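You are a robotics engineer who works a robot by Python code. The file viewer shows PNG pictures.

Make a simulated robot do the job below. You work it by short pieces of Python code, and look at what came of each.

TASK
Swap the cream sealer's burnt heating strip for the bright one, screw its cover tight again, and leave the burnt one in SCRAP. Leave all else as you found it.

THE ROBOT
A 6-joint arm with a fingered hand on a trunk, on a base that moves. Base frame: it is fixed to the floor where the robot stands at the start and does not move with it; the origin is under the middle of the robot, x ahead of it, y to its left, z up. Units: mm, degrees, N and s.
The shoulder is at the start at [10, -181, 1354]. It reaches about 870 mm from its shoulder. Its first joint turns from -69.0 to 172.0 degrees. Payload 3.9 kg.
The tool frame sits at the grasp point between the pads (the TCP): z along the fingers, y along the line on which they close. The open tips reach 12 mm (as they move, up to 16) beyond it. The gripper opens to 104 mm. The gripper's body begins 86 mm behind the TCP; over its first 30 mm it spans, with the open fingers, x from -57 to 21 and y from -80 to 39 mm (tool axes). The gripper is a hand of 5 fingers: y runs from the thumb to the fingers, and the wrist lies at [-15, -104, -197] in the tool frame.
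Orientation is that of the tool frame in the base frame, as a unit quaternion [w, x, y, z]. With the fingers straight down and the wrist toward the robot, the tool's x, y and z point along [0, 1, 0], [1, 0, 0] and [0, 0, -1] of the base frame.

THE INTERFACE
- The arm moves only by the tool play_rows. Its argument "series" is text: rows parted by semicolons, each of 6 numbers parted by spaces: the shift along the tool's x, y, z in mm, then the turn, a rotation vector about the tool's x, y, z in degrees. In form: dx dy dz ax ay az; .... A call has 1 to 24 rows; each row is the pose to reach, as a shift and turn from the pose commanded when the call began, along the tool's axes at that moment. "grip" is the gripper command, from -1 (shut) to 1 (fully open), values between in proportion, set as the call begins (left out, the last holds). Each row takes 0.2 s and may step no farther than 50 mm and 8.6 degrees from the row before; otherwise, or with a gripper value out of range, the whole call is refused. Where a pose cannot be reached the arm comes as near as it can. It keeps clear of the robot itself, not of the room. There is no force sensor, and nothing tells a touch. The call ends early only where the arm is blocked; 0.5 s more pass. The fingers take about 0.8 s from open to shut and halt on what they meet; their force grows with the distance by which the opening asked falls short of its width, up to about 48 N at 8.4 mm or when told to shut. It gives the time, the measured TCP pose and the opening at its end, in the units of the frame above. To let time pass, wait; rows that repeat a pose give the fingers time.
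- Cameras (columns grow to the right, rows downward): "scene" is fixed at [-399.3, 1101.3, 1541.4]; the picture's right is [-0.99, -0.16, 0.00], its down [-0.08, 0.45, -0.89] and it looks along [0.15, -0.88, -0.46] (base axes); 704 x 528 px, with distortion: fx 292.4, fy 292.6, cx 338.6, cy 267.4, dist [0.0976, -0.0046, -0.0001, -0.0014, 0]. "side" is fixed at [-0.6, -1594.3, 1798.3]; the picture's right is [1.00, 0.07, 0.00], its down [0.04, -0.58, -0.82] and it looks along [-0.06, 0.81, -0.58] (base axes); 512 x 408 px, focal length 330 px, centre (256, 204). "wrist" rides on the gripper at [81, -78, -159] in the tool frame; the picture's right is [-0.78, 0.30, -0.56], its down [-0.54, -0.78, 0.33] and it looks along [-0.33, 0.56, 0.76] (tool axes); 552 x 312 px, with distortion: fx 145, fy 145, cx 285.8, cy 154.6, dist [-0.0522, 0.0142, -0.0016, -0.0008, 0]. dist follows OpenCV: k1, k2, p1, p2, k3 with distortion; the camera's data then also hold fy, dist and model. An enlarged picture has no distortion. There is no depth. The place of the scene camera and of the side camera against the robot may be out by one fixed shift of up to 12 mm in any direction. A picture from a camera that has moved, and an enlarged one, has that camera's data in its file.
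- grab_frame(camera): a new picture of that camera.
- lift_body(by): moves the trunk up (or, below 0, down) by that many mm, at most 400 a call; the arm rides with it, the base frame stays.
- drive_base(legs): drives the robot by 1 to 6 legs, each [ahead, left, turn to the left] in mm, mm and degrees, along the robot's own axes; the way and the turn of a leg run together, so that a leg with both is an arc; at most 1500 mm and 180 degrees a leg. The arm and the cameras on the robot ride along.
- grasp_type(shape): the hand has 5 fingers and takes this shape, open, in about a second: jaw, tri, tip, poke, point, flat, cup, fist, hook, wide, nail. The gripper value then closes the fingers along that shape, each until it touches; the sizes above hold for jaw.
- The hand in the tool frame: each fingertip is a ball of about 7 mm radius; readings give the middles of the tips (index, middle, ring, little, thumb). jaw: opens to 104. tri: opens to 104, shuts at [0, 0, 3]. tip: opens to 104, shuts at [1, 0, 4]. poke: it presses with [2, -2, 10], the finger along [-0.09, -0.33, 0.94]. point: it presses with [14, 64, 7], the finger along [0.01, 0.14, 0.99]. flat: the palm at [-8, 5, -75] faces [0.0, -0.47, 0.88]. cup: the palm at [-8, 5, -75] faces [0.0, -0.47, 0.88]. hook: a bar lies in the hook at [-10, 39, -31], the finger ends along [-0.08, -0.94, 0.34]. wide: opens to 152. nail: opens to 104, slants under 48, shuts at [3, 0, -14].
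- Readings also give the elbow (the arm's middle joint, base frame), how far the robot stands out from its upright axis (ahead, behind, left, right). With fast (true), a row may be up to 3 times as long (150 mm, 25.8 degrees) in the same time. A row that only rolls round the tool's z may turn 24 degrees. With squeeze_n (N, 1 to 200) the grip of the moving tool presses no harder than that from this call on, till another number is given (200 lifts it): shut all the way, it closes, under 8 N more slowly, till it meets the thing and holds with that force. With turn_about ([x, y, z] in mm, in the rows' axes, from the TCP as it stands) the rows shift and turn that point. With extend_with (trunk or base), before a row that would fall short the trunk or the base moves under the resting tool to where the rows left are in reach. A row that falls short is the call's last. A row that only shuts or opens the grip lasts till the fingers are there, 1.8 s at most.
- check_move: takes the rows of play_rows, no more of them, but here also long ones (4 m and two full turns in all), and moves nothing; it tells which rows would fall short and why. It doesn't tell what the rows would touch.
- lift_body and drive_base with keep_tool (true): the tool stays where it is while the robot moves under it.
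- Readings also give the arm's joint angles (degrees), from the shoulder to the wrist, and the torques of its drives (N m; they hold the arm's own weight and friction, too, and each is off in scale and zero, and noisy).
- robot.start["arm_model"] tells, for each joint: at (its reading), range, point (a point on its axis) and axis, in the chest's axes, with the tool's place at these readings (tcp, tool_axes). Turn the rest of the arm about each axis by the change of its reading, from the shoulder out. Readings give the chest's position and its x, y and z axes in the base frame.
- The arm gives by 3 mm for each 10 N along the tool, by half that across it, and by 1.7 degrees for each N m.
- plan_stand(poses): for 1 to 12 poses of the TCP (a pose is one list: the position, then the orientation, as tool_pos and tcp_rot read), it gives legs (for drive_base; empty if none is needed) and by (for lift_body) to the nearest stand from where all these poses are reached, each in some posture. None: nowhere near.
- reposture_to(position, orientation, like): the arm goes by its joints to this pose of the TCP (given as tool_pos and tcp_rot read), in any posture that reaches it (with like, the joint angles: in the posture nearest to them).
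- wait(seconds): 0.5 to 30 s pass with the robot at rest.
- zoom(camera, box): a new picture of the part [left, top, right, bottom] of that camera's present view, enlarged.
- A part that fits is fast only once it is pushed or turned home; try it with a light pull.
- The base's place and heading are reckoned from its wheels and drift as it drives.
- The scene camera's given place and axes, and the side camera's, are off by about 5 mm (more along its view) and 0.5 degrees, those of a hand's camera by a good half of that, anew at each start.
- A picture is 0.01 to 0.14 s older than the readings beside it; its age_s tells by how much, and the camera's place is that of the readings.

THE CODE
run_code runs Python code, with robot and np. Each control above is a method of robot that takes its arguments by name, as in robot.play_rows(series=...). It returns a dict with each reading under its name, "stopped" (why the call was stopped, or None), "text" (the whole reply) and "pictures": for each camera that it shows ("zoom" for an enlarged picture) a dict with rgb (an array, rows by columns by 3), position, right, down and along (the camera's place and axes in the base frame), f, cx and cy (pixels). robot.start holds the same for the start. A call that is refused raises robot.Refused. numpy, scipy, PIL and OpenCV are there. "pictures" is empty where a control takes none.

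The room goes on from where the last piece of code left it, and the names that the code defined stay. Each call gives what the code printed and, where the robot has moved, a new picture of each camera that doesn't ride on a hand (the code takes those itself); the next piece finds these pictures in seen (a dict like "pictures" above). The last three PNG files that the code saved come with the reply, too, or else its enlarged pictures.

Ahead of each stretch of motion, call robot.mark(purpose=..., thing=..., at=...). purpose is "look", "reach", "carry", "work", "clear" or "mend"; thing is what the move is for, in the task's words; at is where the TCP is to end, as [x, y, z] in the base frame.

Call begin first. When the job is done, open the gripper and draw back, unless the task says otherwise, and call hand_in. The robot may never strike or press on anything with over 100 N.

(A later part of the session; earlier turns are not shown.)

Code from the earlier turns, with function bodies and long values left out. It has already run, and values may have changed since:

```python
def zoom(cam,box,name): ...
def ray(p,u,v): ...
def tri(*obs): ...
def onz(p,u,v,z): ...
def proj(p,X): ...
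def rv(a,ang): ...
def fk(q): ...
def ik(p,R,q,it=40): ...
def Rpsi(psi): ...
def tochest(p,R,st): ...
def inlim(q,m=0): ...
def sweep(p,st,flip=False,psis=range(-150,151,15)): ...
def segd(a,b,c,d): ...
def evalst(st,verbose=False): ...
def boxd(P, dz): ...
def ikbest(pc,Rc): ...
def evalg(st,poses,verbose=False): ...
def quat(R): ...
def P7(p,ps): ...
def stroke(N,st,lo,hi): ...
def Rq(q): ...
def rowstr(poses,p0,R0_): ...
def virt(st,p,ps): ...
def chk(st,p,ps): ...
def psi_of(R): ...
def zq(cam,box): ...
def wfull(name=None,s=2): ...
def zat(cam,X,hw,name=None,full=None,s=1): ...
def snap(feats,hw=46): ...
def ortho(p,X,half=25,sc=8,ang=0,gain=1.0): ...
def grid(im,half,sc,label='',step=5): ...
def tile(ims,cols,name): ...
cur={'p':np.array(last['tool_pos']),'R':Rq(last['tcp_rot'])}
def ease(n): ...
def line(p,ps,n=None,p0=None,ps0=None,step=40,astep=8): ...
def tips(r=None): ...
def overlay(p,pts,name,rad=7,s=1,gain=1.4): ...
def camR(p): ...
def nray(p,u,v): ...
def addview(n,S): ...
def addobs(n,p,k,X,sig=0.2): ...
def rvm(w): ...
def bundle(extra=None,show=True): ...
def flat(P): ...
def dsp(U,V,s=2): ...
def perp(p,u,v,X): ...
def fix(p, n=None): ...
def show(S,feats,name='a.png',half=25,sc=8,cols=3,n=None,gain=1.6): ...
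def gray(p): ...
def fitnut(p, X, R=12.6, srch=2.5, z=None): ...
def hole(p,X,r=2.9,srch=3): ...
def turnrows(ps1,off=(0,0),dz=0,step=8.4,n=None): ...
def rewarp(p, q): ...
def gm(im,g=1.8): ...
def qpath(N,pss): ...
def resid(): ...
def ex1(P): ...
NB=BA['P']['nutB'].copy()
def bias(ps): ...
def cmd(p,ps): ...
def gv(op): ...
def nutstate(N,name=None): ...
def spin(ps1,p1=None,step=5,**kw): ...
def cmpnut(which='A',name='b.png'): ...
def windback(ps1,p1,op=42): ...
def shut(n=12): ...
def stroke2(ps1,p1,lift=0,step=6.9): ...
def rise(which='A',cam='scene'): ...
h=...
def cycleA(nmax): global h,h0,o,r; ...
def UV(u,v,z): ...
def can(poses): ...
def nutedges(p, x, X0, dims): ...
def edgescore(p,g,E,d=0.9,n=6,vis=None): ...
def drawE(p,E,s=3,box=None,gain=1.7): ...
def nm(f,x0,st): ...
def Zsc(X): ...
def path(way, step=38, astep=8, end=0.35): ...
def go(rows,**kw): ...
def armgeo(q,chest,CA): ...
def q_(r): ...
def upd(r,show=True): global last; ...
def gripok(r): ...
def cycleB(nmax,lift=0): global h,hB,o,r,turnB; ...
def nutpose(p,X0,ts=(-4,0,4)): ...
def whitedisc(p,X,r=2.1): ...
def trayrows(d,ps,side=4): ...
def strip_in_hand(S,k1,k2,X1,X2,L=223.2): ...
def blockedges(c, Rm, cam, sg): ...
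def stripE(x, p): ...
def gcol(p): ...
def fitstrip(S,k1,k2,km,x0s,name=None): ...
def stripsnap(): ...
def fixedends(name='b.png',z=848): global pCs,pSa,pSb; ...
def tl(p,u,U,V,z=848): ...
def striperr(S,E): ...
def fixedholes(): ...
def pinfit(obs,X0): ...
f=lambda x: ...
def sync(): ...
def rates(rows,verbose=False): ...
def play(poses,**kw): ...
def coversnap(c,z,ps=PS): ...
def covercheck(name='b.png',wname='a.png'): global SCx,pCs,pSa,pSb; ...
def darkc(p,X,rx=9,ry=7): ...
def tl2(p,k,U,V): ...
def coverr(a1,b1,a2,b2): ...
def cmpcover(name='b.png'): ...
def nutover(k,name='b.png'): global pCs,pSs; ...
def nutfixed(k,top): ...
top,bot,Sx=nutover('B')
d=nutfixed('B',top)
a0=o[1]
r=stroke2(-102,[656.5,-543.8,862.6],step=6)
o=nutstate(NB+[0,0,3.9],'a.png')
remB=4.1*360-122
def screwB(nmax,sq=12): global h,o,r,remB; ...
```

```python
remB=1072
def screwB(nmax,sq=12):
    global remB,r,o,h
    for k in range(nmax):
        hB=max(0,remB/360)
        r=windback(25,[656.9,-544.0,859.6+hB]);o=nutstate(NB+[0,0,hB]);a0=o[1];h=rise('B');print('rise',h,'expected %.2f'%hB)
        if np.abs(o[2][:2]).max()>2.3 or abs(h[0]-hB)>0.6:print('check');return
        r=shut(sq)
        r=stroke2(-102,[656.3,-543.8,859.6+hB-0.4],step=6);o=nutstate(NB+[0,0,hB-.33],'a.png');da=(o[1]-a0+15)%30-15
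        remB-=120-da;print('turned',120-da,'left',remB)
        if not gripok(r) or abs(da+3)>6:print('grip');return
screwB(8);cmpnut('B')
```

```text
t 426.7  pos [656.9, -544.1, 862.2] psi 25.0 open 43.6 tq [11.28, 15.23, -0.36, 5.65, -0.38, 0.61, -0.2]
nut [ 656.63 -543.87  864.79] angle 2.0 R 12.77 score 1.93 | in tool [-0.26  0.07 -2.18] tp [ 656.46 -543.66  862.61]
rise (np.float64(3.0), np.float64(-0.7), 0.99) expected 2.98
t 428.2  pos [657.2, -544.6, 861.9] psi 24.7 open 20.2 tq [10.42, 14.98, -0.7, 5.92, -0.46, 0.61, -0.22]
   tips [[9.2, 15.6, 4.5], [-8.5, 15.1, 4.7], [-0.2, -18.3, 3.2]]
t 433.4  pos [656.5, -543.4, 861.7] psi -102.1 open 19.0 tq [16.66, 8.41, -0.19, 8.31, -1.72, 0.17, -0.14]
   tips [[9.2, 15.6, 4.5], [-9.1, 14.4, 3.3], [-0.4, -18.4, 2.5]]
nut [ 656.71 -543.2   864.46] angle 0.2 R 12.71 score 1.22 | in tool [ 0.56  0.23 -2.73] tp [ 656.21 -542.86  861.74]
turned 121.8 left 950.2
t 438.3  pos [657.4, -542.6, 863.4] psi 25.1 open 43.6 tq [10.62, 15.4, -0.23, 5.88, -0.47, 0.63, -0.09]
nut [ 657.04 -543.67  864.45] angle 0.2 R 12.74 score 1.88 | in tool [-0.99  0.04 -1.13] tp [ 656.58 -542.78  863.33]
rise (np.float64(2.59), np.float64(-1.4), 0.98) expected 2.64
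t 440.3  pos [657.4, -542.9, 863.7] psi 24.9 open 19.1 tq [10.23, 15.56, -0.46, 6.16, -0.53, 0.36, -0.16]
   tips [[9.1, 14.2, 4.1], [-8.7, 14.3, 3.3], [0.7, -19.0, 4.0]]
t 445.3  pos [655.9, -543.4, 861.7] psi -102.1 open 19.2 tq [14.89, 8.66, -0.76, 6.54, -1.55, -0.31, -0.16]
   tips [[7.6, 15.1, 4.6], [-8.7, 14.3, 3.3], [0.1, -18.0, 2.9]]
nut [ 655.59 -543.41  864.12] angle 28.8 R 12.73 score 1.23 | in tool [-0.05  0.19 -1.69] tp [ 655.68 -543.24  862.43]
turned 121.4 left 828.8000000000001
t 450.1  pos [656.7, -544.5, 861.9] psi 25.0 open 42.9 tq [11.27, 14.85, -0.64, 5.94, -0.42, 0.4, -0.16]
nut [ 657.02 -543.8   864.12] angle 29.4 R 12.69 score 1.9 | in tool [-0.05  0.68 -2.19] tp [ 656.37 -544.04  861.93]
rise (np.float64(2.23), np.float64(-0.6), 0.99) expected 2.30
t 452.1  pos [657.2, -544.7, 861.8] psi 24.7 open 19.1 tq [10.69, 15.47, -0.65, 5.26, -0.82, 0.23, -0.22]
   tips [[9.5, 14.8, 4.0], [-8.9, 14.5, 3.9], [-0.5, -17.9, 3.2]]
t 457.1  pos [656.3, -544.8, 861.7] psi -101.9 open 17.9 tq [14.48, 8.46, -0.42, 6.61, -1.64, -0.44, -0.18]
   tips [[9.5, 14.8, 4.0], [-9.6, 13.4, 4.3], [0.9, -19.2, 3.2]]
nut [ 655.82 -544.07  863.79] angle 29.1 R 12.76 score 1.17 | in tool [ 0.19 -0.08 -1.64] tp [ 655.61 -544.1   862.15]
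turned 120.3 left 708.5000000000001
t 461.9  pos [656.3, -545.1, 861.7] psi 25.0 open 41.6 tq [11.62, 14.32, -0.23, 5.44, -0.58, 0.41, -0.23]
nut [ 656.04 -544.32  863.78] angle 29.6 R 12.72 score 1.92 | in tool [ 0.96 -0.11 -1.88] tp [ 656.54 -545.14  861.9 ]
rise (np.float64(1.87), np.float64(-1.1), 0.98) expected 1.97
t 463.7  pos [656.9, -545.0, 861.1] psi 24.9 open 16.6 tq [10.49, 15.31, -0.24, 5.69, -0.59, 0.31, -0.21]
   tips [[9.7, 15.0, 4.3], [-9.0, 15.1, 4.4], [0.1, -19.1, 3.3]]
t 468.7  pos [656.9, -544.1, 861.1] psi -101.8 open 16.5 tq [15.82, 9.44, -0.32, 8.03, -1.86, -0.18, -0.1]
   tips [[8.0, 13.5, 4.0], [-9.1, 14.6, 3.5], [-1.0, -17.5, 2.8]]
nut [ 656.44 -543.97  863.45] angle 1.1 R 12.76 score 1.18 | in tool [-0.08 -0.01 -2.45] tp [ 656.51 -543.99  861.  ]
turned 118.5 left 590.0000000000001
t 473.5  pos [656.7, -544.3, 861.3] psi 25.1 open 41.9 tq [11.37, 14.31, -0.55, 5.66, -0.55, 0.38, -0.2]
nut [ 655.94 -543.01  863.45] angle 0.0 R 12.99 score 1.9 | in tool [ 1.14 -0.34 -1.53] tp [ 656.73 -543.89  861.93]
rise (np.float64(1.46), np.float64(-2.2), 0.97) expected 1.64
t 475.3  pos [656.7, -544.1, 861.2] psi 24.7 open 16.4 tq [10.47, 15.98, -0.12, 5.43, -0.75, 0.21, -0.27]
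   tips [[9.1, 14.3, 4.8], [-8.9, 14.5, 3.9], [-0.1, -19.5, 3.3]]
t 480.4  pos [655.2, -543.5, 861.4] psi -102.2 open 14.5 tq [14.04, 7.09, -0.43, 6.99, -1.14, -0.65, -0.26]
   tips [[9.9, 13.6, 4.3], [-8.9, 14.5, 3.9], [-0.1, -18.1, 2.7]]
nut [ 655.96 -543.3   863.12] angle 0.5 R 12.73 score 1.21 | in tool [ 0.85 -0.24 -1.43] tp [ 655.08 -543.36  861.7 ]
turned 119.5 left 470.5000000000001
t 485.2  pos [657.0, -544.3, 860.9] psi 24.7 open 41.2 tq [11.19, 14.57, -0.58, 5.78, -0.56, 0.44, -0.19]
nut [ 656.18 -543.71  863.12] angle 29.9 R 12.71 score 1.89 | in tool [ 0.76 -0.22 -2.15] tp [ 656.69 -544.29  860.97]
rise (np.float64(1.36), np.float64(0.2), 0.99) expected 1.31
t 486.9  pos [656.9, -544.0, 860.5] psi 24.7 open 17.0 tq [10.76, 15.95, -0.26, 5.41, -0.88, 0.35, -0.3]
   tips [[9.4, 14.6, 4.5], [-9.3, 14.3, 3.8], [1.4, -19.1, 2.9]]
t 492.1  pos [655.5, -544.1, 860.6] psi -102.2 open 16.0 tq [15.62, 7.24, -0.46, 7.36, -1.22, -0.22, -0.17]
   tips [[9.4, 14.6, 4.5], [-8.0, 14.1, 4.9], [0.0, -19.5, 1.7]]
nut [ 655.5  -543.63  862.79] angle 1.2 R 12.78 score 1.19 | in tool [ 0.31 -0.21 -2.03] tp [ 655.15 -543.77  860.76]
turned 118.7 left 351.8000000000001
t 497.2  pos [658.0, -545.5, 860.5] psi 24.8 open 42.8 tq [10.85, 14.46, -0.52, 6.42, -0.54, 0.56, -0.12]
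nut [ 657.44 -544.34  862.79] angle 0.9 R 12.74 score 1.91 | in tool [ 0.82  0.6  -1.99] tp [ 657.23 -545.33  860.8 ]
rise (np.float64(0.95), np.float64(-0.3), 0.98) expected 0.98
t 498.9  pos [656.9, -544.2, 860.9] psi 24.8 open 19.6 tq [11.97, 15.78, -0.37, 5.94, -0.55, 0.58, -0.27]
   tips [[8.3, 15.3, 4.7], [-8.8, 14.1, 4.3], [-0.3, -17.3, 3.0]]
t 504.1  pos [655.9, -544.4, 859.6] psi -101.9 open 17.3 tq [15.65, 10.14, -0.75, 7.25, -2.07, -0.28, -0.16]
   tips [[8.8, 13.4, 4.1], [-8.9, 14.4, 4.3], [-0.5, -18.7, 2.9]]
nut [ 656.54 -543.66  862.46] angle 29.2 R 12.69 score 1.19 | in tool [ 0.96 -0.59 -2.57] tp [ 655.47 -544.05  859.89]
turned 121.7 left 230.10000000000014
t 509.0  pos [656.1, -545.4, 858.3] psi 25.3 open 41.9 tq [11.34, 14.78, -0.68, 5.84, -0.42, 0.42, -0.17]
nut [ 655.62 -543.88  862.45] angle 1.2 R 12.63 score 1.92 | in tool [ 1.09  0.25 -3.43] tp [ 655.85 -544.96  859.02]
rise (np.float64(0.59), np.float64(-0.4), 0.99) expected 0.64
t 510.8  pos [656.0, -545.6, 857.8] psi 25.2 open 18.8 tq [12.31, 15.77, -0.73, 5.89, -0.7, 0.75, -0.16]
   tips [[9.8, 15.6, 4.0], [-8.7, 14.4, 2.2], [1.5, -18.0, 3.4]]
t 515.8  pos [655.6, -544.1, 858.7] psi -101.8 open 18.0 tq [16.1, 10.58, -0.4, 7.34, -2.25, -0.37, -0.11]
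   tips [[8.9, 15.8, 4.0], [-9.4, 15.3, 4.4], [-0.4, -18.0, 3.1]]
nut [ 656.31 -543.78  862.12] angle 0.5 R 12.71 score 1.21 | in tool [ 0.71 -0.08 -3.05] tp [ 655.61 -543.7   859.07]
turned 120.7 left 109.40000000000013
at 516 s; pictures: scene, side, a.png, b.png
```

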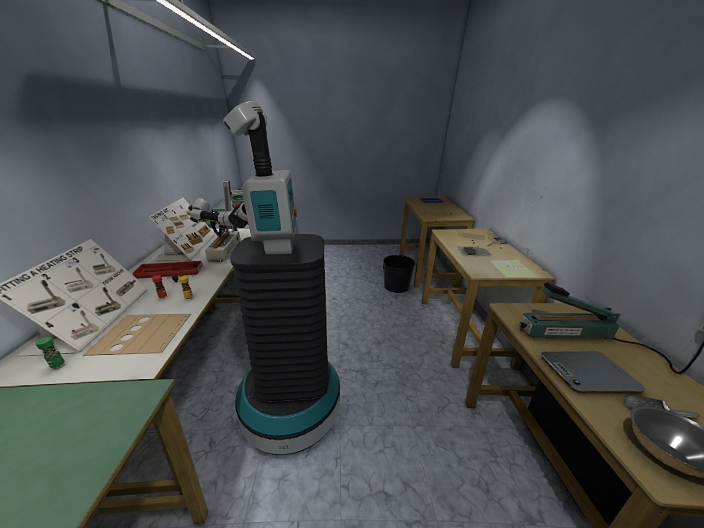

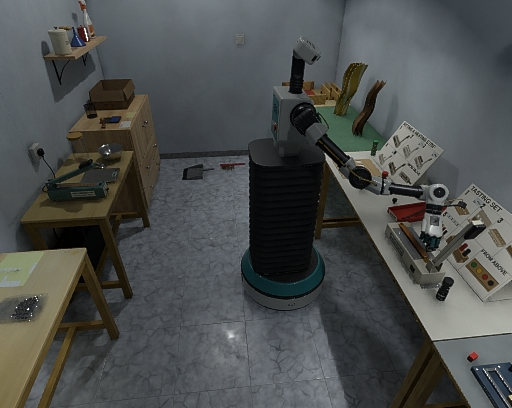

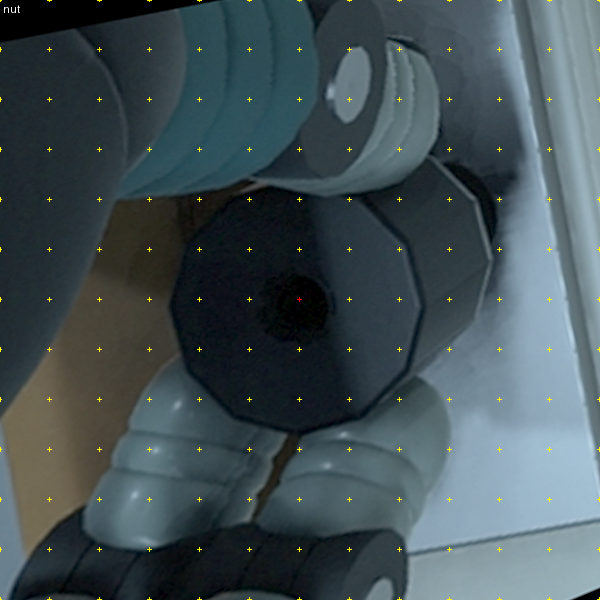

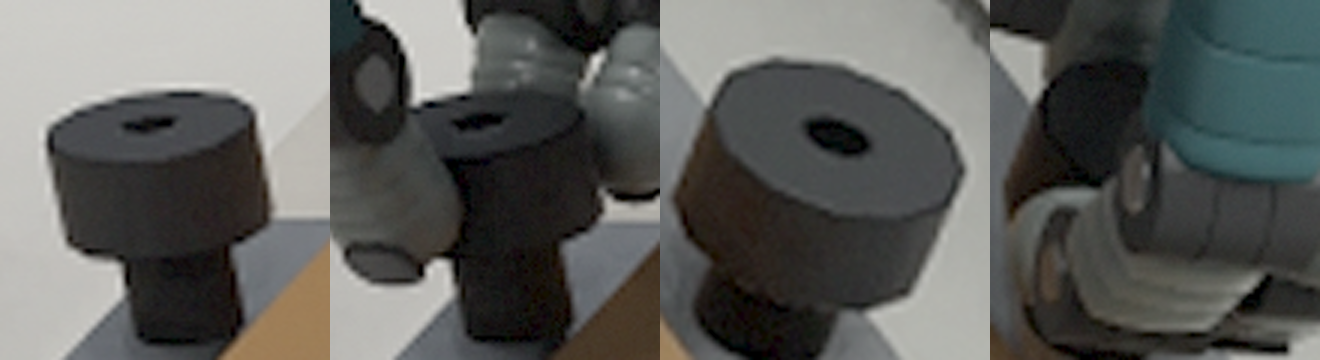

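```python
import inspect
robot.mark(purpose='work',thing='far thumb nut of the cover',at=[656.9,-544.0,859.9])
r=windback(25,[656.9,-544.0,859.9]);o=nutstate(NB+[0,0,0.3],'a.png');aB0=o[1];print(rise('B'));print(r['joint torques'])
```

```text
t 520.7  pos [655.2, -544.0, 858.7] psi 25.2 open 42.4 tq [11.92, 14.41, -0.39, 5.6, -0.41, 0.43, -0.21]
nut [ 656.   -543.21  862.11] angle 29.8 R 12.66 score 1.91 | in tool [-0.35  1.04 -2.87] tp [ 654.9  -543.33  859.25]
(np.float64(0.23), np.float64(0.3), 0.99)
[11.92, 14.41, -0.39, 5.6, -0.41, 0.43, -0.21]
at 521 s; pictures: scene, side, a.png
```

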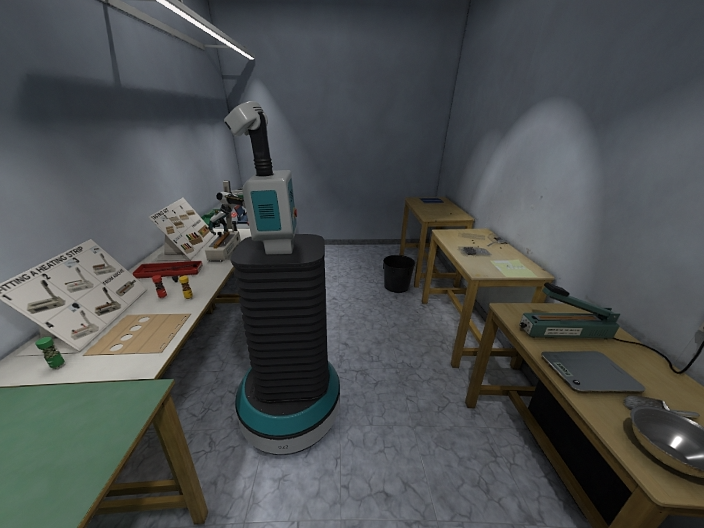

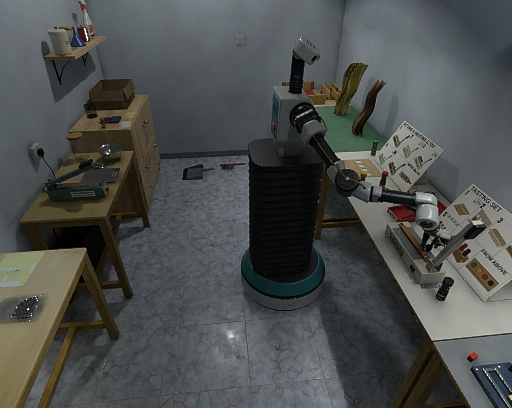

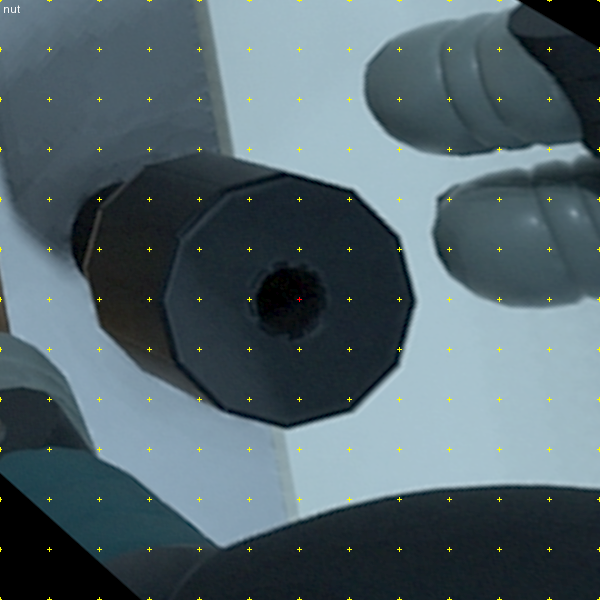

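```python
r=shut(18);print(r['joint torques'])
r=spin(-72,[656.45,-543.85,859.65],step=6);o=nutstate(NB,'a.png');print(r['joint torques'],r['joint angles'])
da=(aB0-o[1]-97+15)%30-15;print('turned',97+da)
```

```text
t 522.3  pos [654.8, -543.2, 860.2] psi 25.1 open 19.3 tq [10.71, 15.21, -0.73, 6.24, -0.38, 0.64, -0.17]
   tips [[9.7, 16.0, 3.9], [-9.3, 17.3, 4.2], [0.6, -17.2, 3.6]]
[10.71, 15.21, -0.73, 6.24, -0.38, 0.64, -0.17]
t 526.3  pos [658.2, -543.3, 859.6] psi -71.8 open 15.9 tq [13.03, 14.29, -0.55, 6.13, -2.52, 0.03, -0.17]
   tips [[8.7, 14.5, 3.5], [-8.0, 15.5, 3.6], [-1.8, -16.8, 3.2]]
nut [ 657.33 -543.62  861.81] angle 5.0 R 12.97 score 1.16 | in tool [-0.28  0.47 -2.04] tp [ 657.46 -543.09  859.78]
[13.03, 14.29, -0.55, 6.13, -2.52, 0.03, -0.17] [26.1, 38.6, 0.0, 65.9, 0.1, -81.3, 70.4]
turned 84.8
at 526 s; pictures: scene, side, a.png
```

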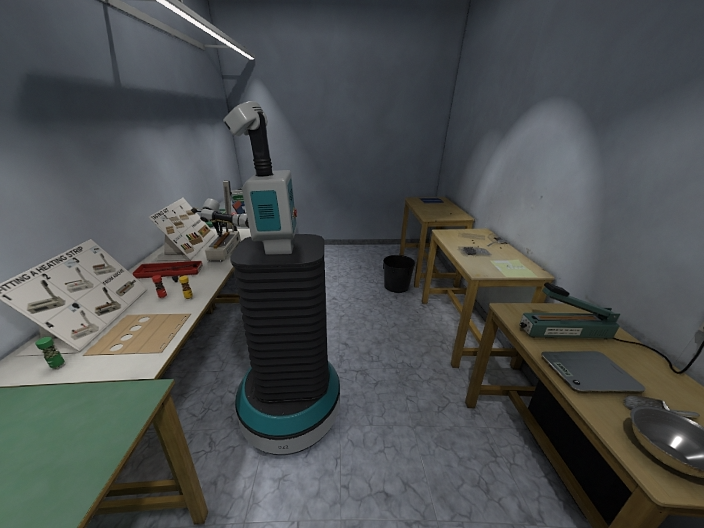

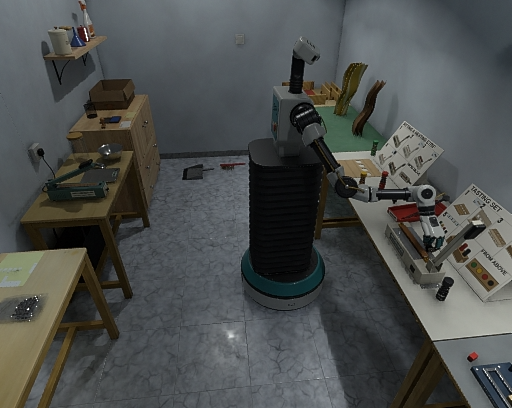

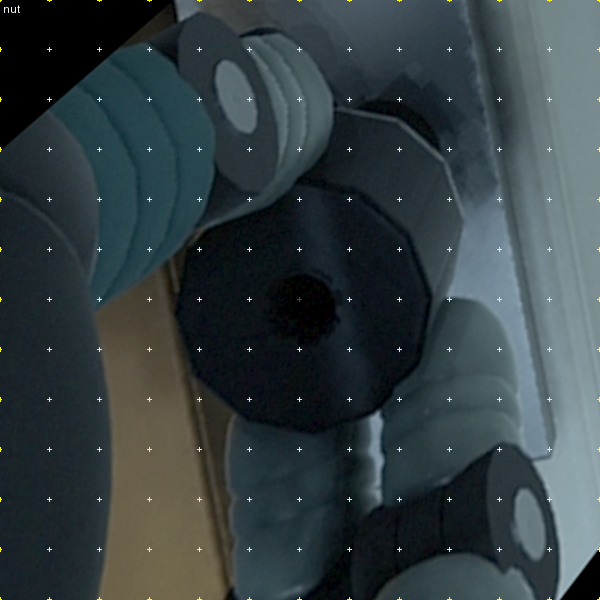

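```python
aB1=o[1]
r=spin(-92,[656.3,-543.8,859.6],step=4);o=nutstate(NB,'a.png');print(r['joint torques'],r['joint angles'])
print('turned',(aB1-o[1])%30)
```

```text
t 527.9  pos [657.8, -543.2, 859.5] psi -92.1 open 16.8 tq [14.95, 12.21, -0.42, 7.36, -2.29, -0.18, -0.12]
   tips [[8.7, 15.4, 4.3], [-8.0, 15.5, 3.6], [0.0, -17.7, 3.0]]
nut [ 657.19 -544.01  861.81] angle 10.2 R 12.65 score 1.14 | in tool [ 0.47  0.94 -2.28] tp [ 656.78 -543.06  859.53]
[14.95, 12.21, -0.42, 7.36, -2.29, -0.18, -0.12] [35.9, 33.9, 0.0, 53.3, -9.7, -88.2, 84.7]
turned 24.8
at 528 s; pictures: scene, side, a.png
```

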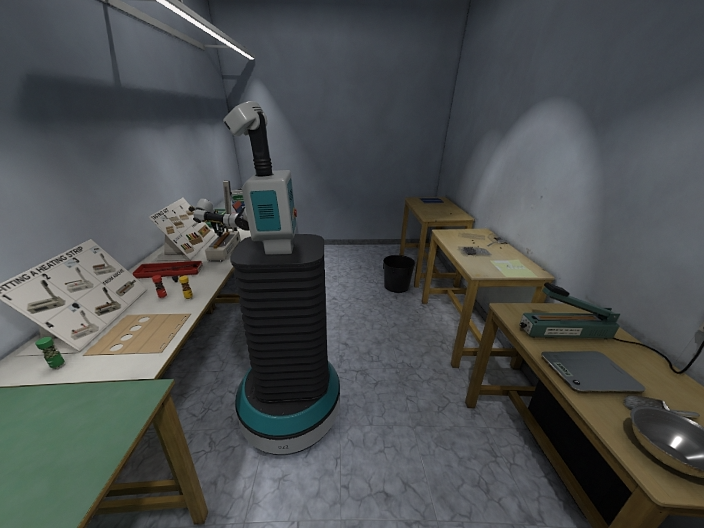

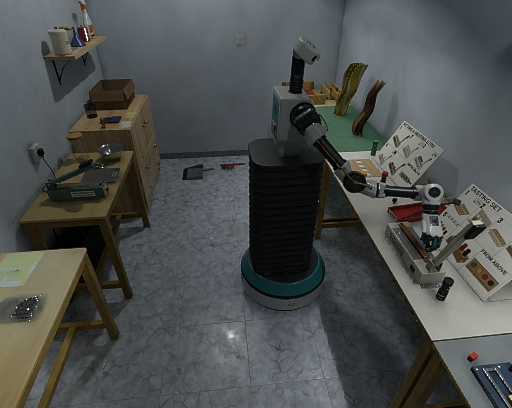

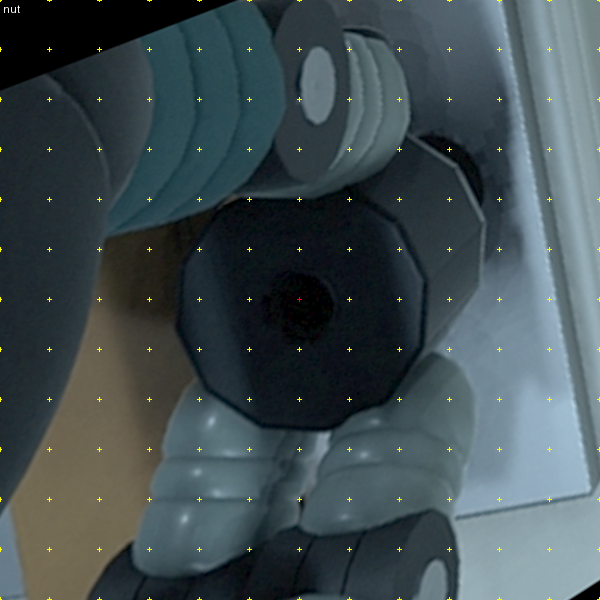

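```python
aB2=o[1]
r=spin(-103,[656.2,-543.9,859.6],step=3);o=nutstate(NB,'a.png');print(r['joint torques'],r['joint angles'],r["joints allow a turn about the tool's z of"])
print('turned',(aB2-o[1]+5)%30-5)
```

```text
t 529.1  pos [658.1, -543.4, 859.4] psi -102.9 open 16.8 tq [16.02, 10.83, 0.22, 7.03, -2.3, -0.07, -0.04]
   tips [[8.4, 15.2, 4.5], [-8.0, 15.5, 3.6], [-1.2, -16.8, 2.4]]
nut [ 656.87 -543.53  861.81] angle 1.3 R 12.65 score 1.21 | in tool [ 0.02  0.58 -2.5 ] tp [ 656.99 -542.95  859.32]
[16.02, 10.83, 0.22, 7.03, -2.3, -0.07, -0.04] [43.3, 32.0, 0.0, 42.4, -13.6, -89.9, 92.4] [10.0, -140.0]
turned 8.899999999999999
at 529 s; pictures: scene, side, a.png
```

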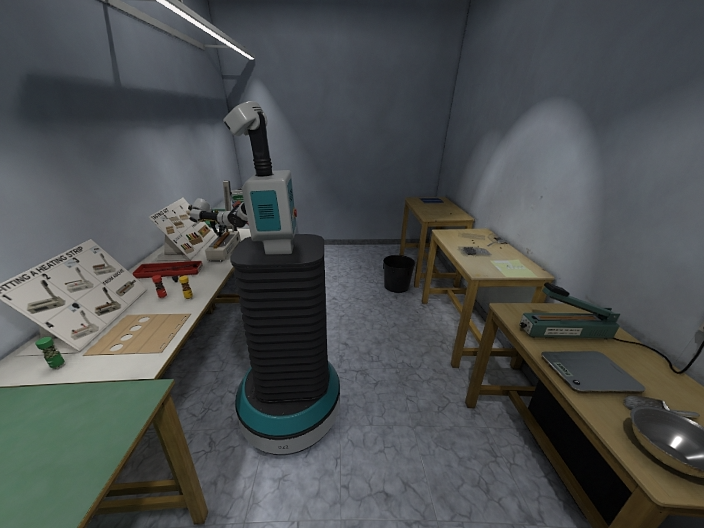

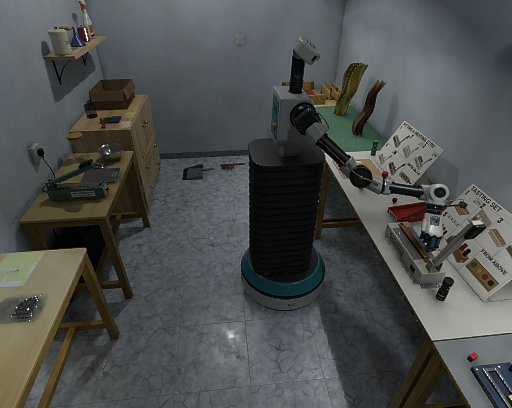

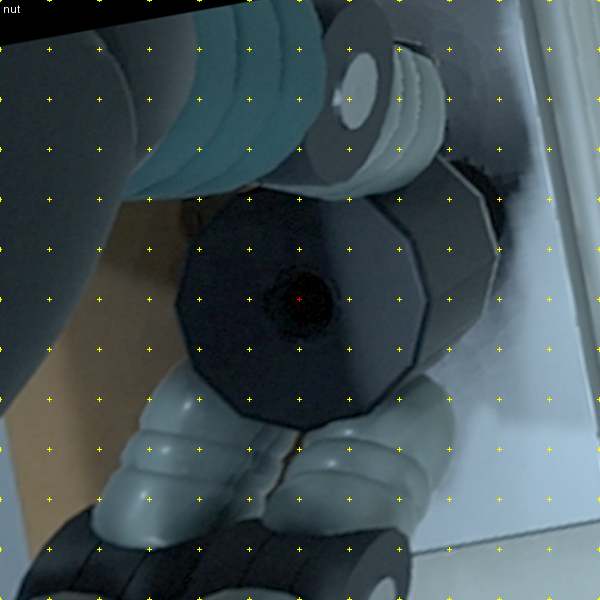

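```python
r=windback(25,[656.9,-544.0,859.7]);o=nutstate(NB,'a.png');aB0=o[1];print(rise('B'));cmpnut('B')
```

```text
t 534.0  pos [659.0, -544.7, 859.6] psi 25.1 open 42.5 tq [11.49, 14.35, -0.43, 5.59, -0.53, 0.44, -0.17]
nut [ 656.86 -543.21  861.81] angle 0.4 R 12.66 score 1.92 | in tool [ 1.94 -0.35 -2.28] tp [ 657.99 -544.81  859.53]
(np.float64(-0.18), np.float64(-0.8), 0.98)
at 534 s; pictures: scene, side, a.png, b.png
```

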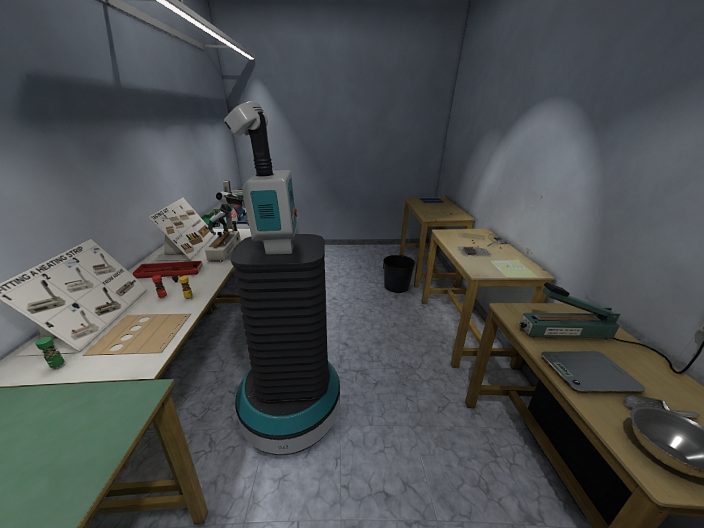

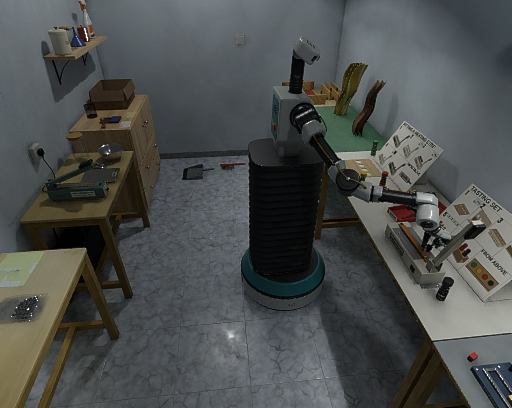

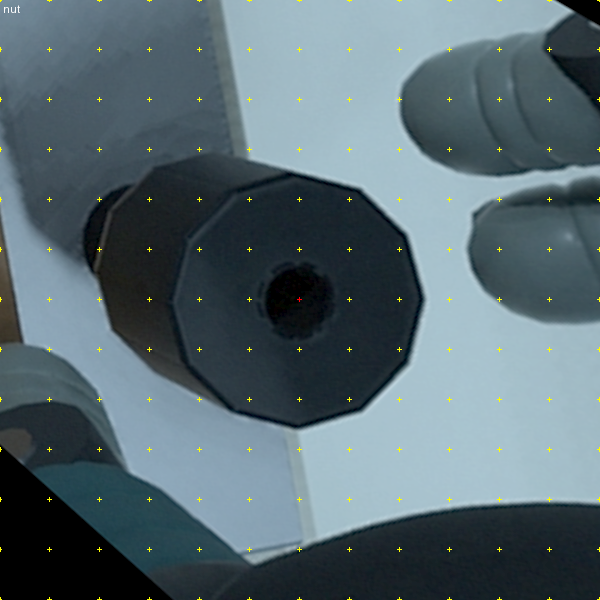

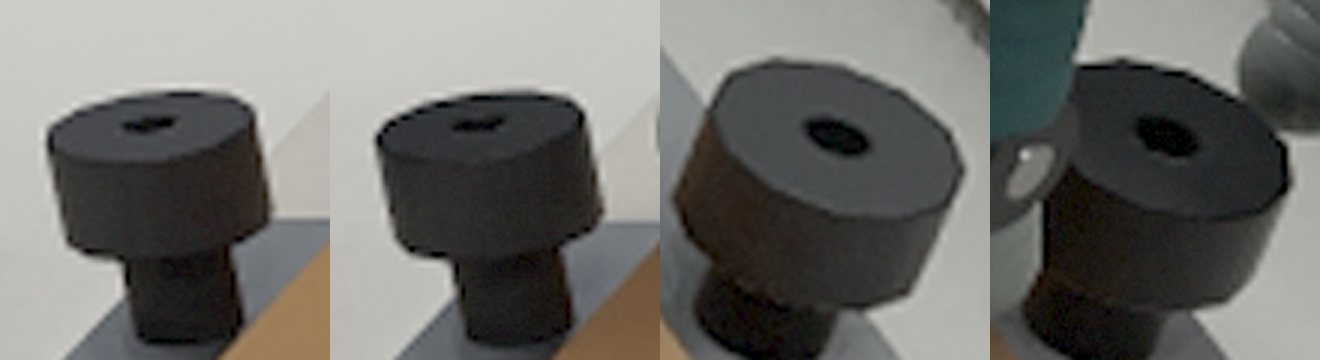

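```python
r=play([(np.array([656.7,-543.3,859.7]),cur['R'])],grip=gv(32));o=nutstate(NB)
r=shut(18);o=nutstate(NB);a0=o[1];print(r['joint torques'])
r=spin(10,[656.7,-543.4,859.7],step=3.5);o=nutstate(NB,'a.png');print(r['joint torques']);print('turned',(a0-o[1]+5)%30-5)
```

```text
t 535.7  pos [657.3, -543.9, 858.8] psi 25.0 open 32.1 tq [11.67, 14.54, -0.4, 5.81, -0.58, 0.41, -0.16]
nut [ 655.74 -543.67  861.81] angle 0.5 R 12.98 score 1.78 | in tool [ 0.57 -0.76 -2.81] tp [ 656.67 -543.85  859.  ]
t 537.0  pos [657.4, -543.8, 858.4] psi 24.9 open 20.1 tq [10.55, 15.33, -0.28, 6.46, -0.33, 0.45, -0.08]
   tips [[8.5, 15.1, 4.3], [-9.4, 14.5, 4.5], [0.5, -18.3, 1.8]]
nut [ 655.69 -543.82  861.81] angle 28.8 R 12.9 score 1.57 | in tool [ 0.47 -0.96 -3.19] tp [ 656.75 -543.83  858.62]
[10.55, 15.33, -0.28, 6.46, -0.33, 0.45, -0.08]
t 539.4  pos [657.4, -544.4, 858.4] psi 10.1 open 19.2 tq [11.53, 16.8, -0.43, 5.08, -0.99, 0.98, -0.26]
   tips [[9.1, 14.9, 3.4], [-9.2, 14.8, 2.6], [-0.5, -17.9, 2.2]]
nut [ 655.94 -543.42  861.81] angle 19.9 R 12.98 score 1.52 | in tool [ 0.81 -0.59 -2.9 ] tp [ 656.66 -544.1   858.91]
[11.53, 16.8, -0.43, 5.08, -0.99, 0.98, -0.26]
turned 8.900000000000002
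at 539 s; pictures: scene, side, a.png
```

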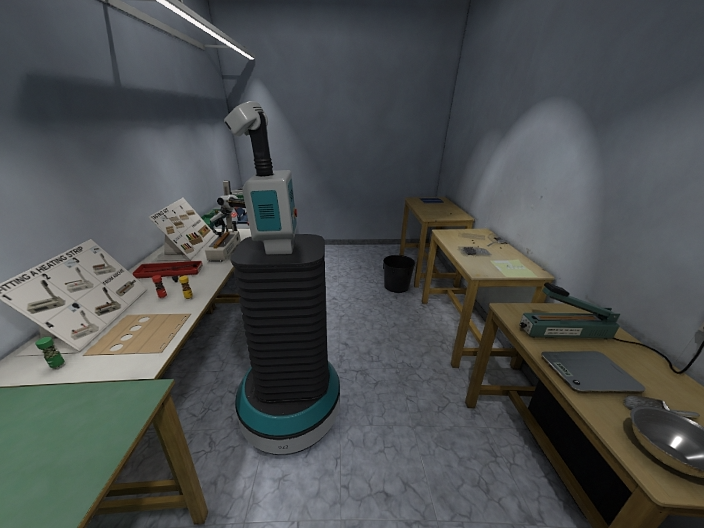

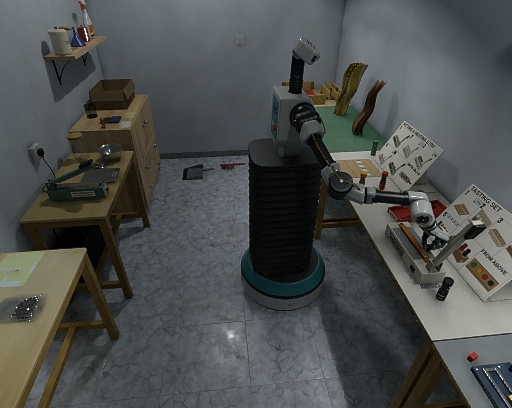

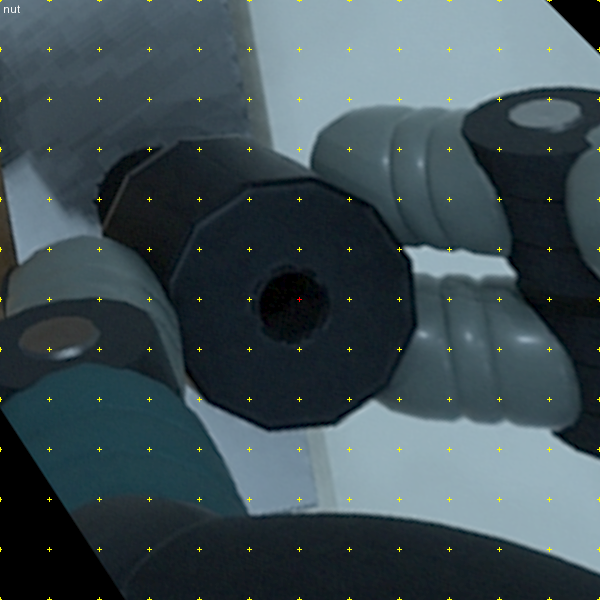

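```python
a0=o[1]
r=spin(-12,[656.7,-543.4,859.7],step=4);o=nutstate(NB,'a.png');print(r['joint torques']);print('turned',(a0-o[1]+3)%30-3)
```

```text
t 541.2  pos [656.6, -544.2, 858.6] psi -12.0 open 18.0 tq [8.96, 15.79, -0.39, 4.65, -1.53, 0.26, -0.16]
   tips [[9.2, 13.7, 4.0], [-8.3, 14.1, 3.2], [-0.9, -16.8, 2.3]]
nut [ 656.15 -543.41  861.81] angle 1.8 R 12.98 score 1.51 | in tool [ 0.69  0.   -2.91] tp [ 656.01 -544.09  858.9 ]
[8.96, 15.79, -0.39, 4.65, -1.53, 0.26, -0.16]
turned 18.099999999999998
at 541 s; pictures: scene, side, a.png
```

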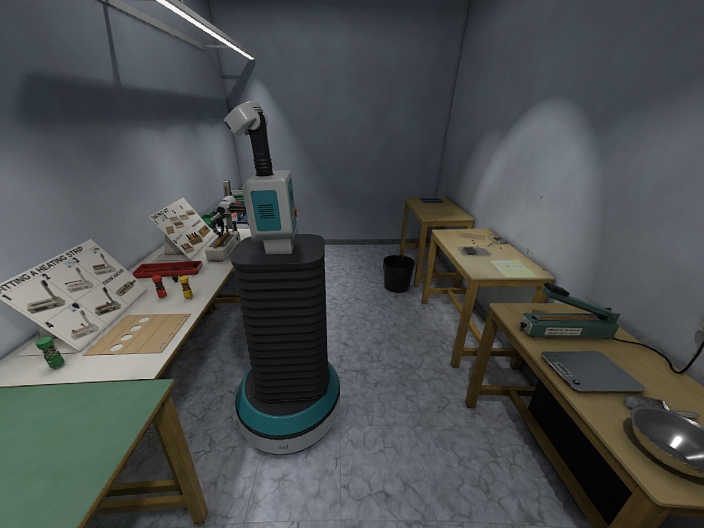

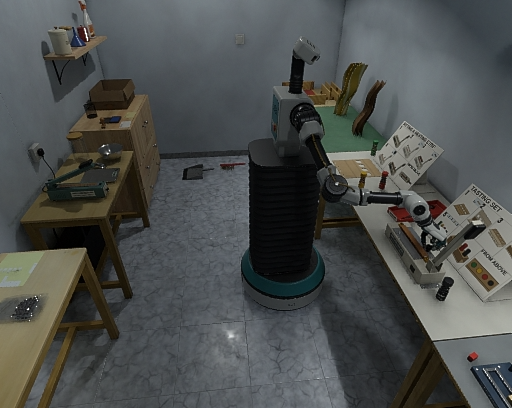

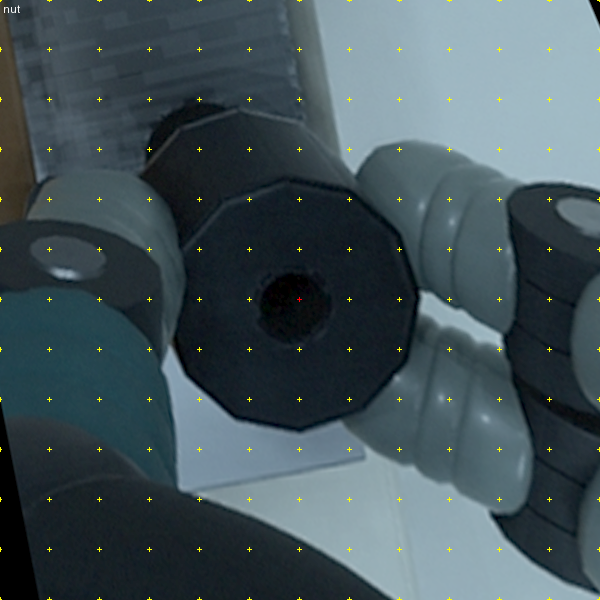

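```python
a0=o[1]
r=spin(-38,[656.6,-543.5,859.7],step=4.5);o=nutstate(NB,'a.png');print(r['joint torques']);print('turned',(a0-o[1]+1)%30-1)
```

```text
t 543.1  pos [656.9, -544.2, 858.5] psi -37.7 open 17.9 tq [10.53, 15.34, -0.79, 5.47, -1.56, 0.12, -0.16]
   tips [[9.2, 13.7, 4.0], [-8.3, 14.1, 3.2], [-1.5, -17.9, 2.4]]
nut [ 656.99 -543.49  861.81] angle 11.9 R 12.94 score 1.54 | in tool [ 0.42 -0.16 -2.97] tp [ 656.87 -543.9   858.84]
[10.53, 15.34, -0.79, 5.47, -1.56, 0.12, -0.16]
turned 19.9
at 543 s; pictures: scene, side, a.png
```

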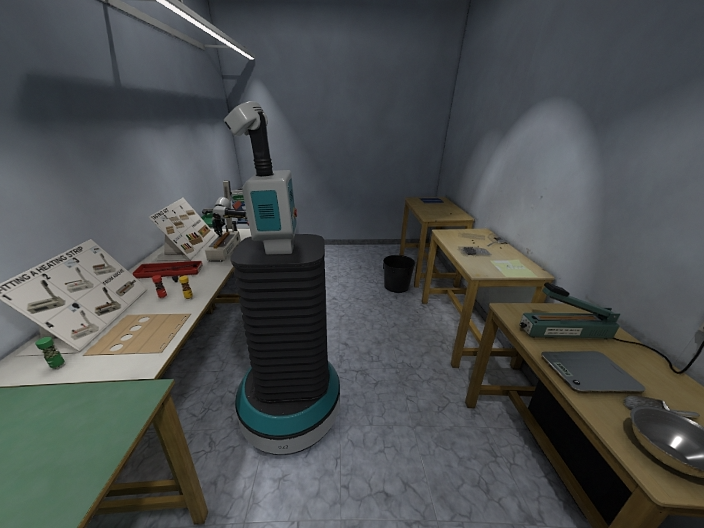

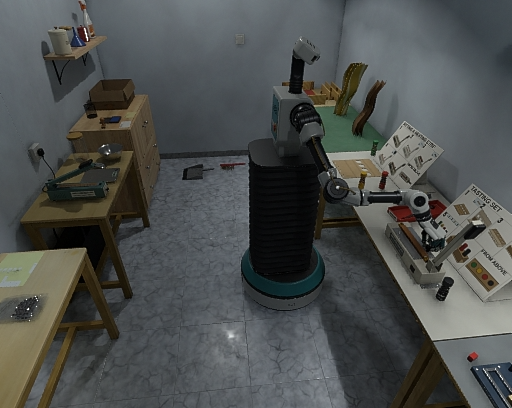

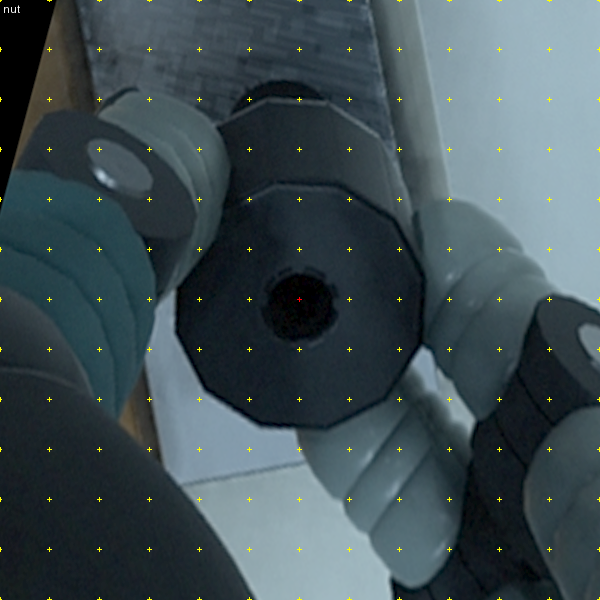

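```python
a0=o[1]
r=spin(-64,[656.5,-543.6,859.7],step=4.5);o=nutstate(NB,'a.png');print(r['joint torques']);print('turned',(a0-o[1]+1)%30-1)
```

```text
t 544.8  pos [657.7, -544.4, 860.3] psi -63.5 open 17.4 tq [11.86, 13.85, -0.46, 7.18, -1.63, -0.15, -0.05]
   tips [[9.2, 12.9, 4.4], [-8.3, 14.1, 3.2], [-0.8, -18.7, 2.4]]
nut [ 656.36 -544.39  861.81] angle 25.0 R 12.67 score 1.05 | in tool [-0.55  0.46 -1.83] tp [ 656.65 -543.73  859.98]
[11.86, 13.85, -0.46, 7.18, -1.63, -0.15, -0.05]
turned 16.9
at 545 s; pictures: scene, side, a.png
```

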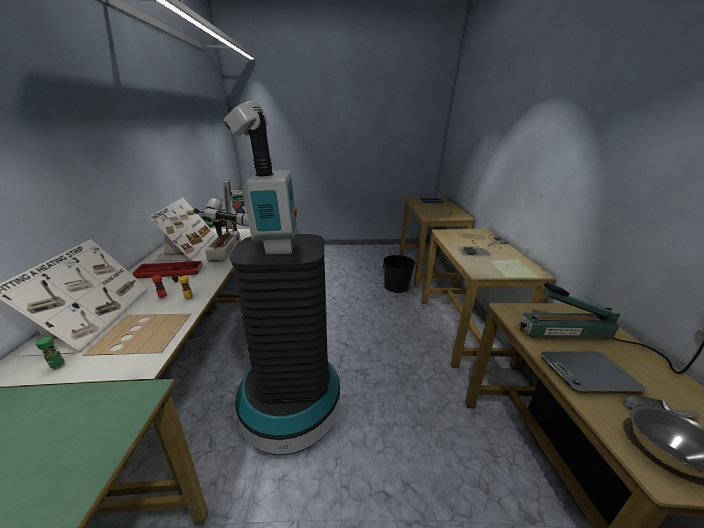

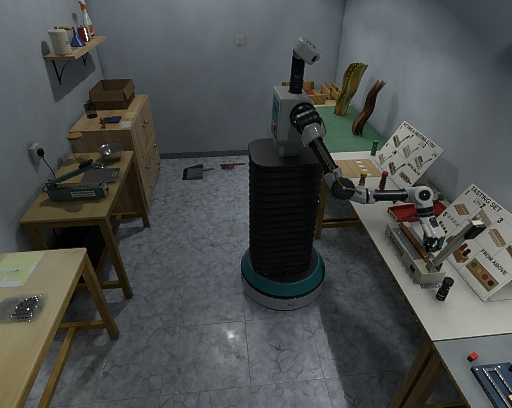

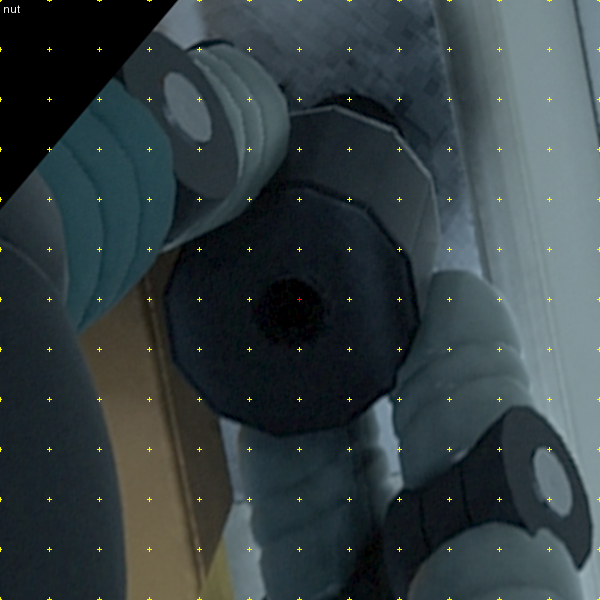

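```python
a0=o[1]
r=spin(-86,[656.4,-543.7,859.6],step=4);o=nutstate(NB,'a.png');print(r['joint torques']);print('turned',(a0-o[1]+3)%30-3)
```

```text
t 546.5  pos [661.9, -545.1, 860.1] psi -85.3 open 17.7 tq [11.09, 10.91, -0.64, 4.62, -2.04, -2.8, -0.44]
   tips [[7.6, 10.3, 3.6], [-10.3, 15.8, 3.5], [5.2, -14.5, 1.5]]
nut [ 656.48 -544.38  861.81] angle 21.3 R 12.91 score 1.08 | in tool [-5.21 -0.41 -2.14] tp [ 661.72 -544.36  859.71]
[11.09, 10.91, -0.64, 4.62, -2.04, -2.8, -0.44]
turned 3.6999999999999993
at 547 s; pictures: scene, side, a.png
```

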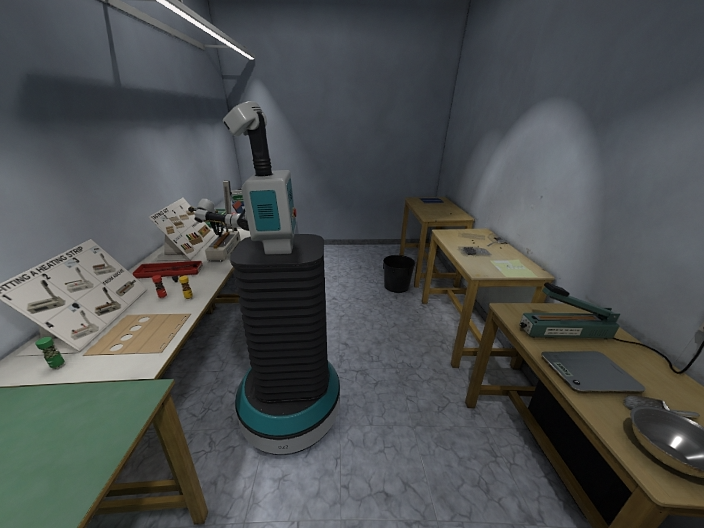

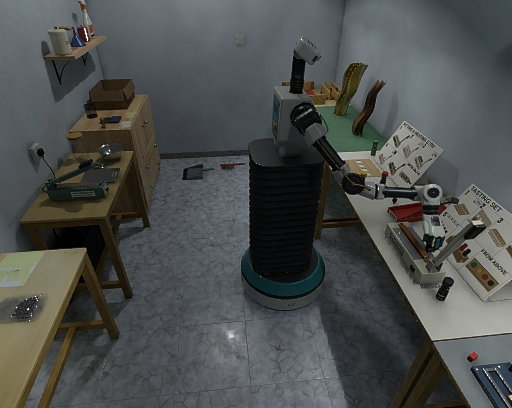

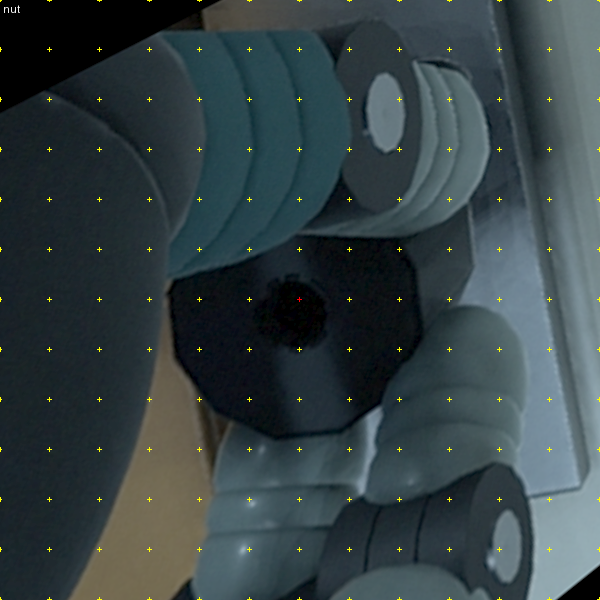

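```python
r=windback(25,[656.7,-543.3,859.7]);o=nutstate(NB,'a.png');print(rise('B'));cmpnut('B');print(r['joint torques'])
```

```text
t 551.3  pos [655.4, -544.1, 859.7] psi 24.7 open 43.0 tq [10.6, 14.56, -0.71, 6.62, -0.56, 0.55, -0.16]
nut [ 655.63 -543.14  861.81] angle 20.9 R 12.78 score 1.88 | in tool [ 0.45  0.74 -2.23] tp [ 655.15 -543.85  859.58]
(np.float64(-0.18), np.float64(-0.7), 0.98)
[10.6, 14.56, -0.71, 6.62, -0.56, 0.55, -0.16]
at 551 s; pictures: scene, side, a.png, b.png
```

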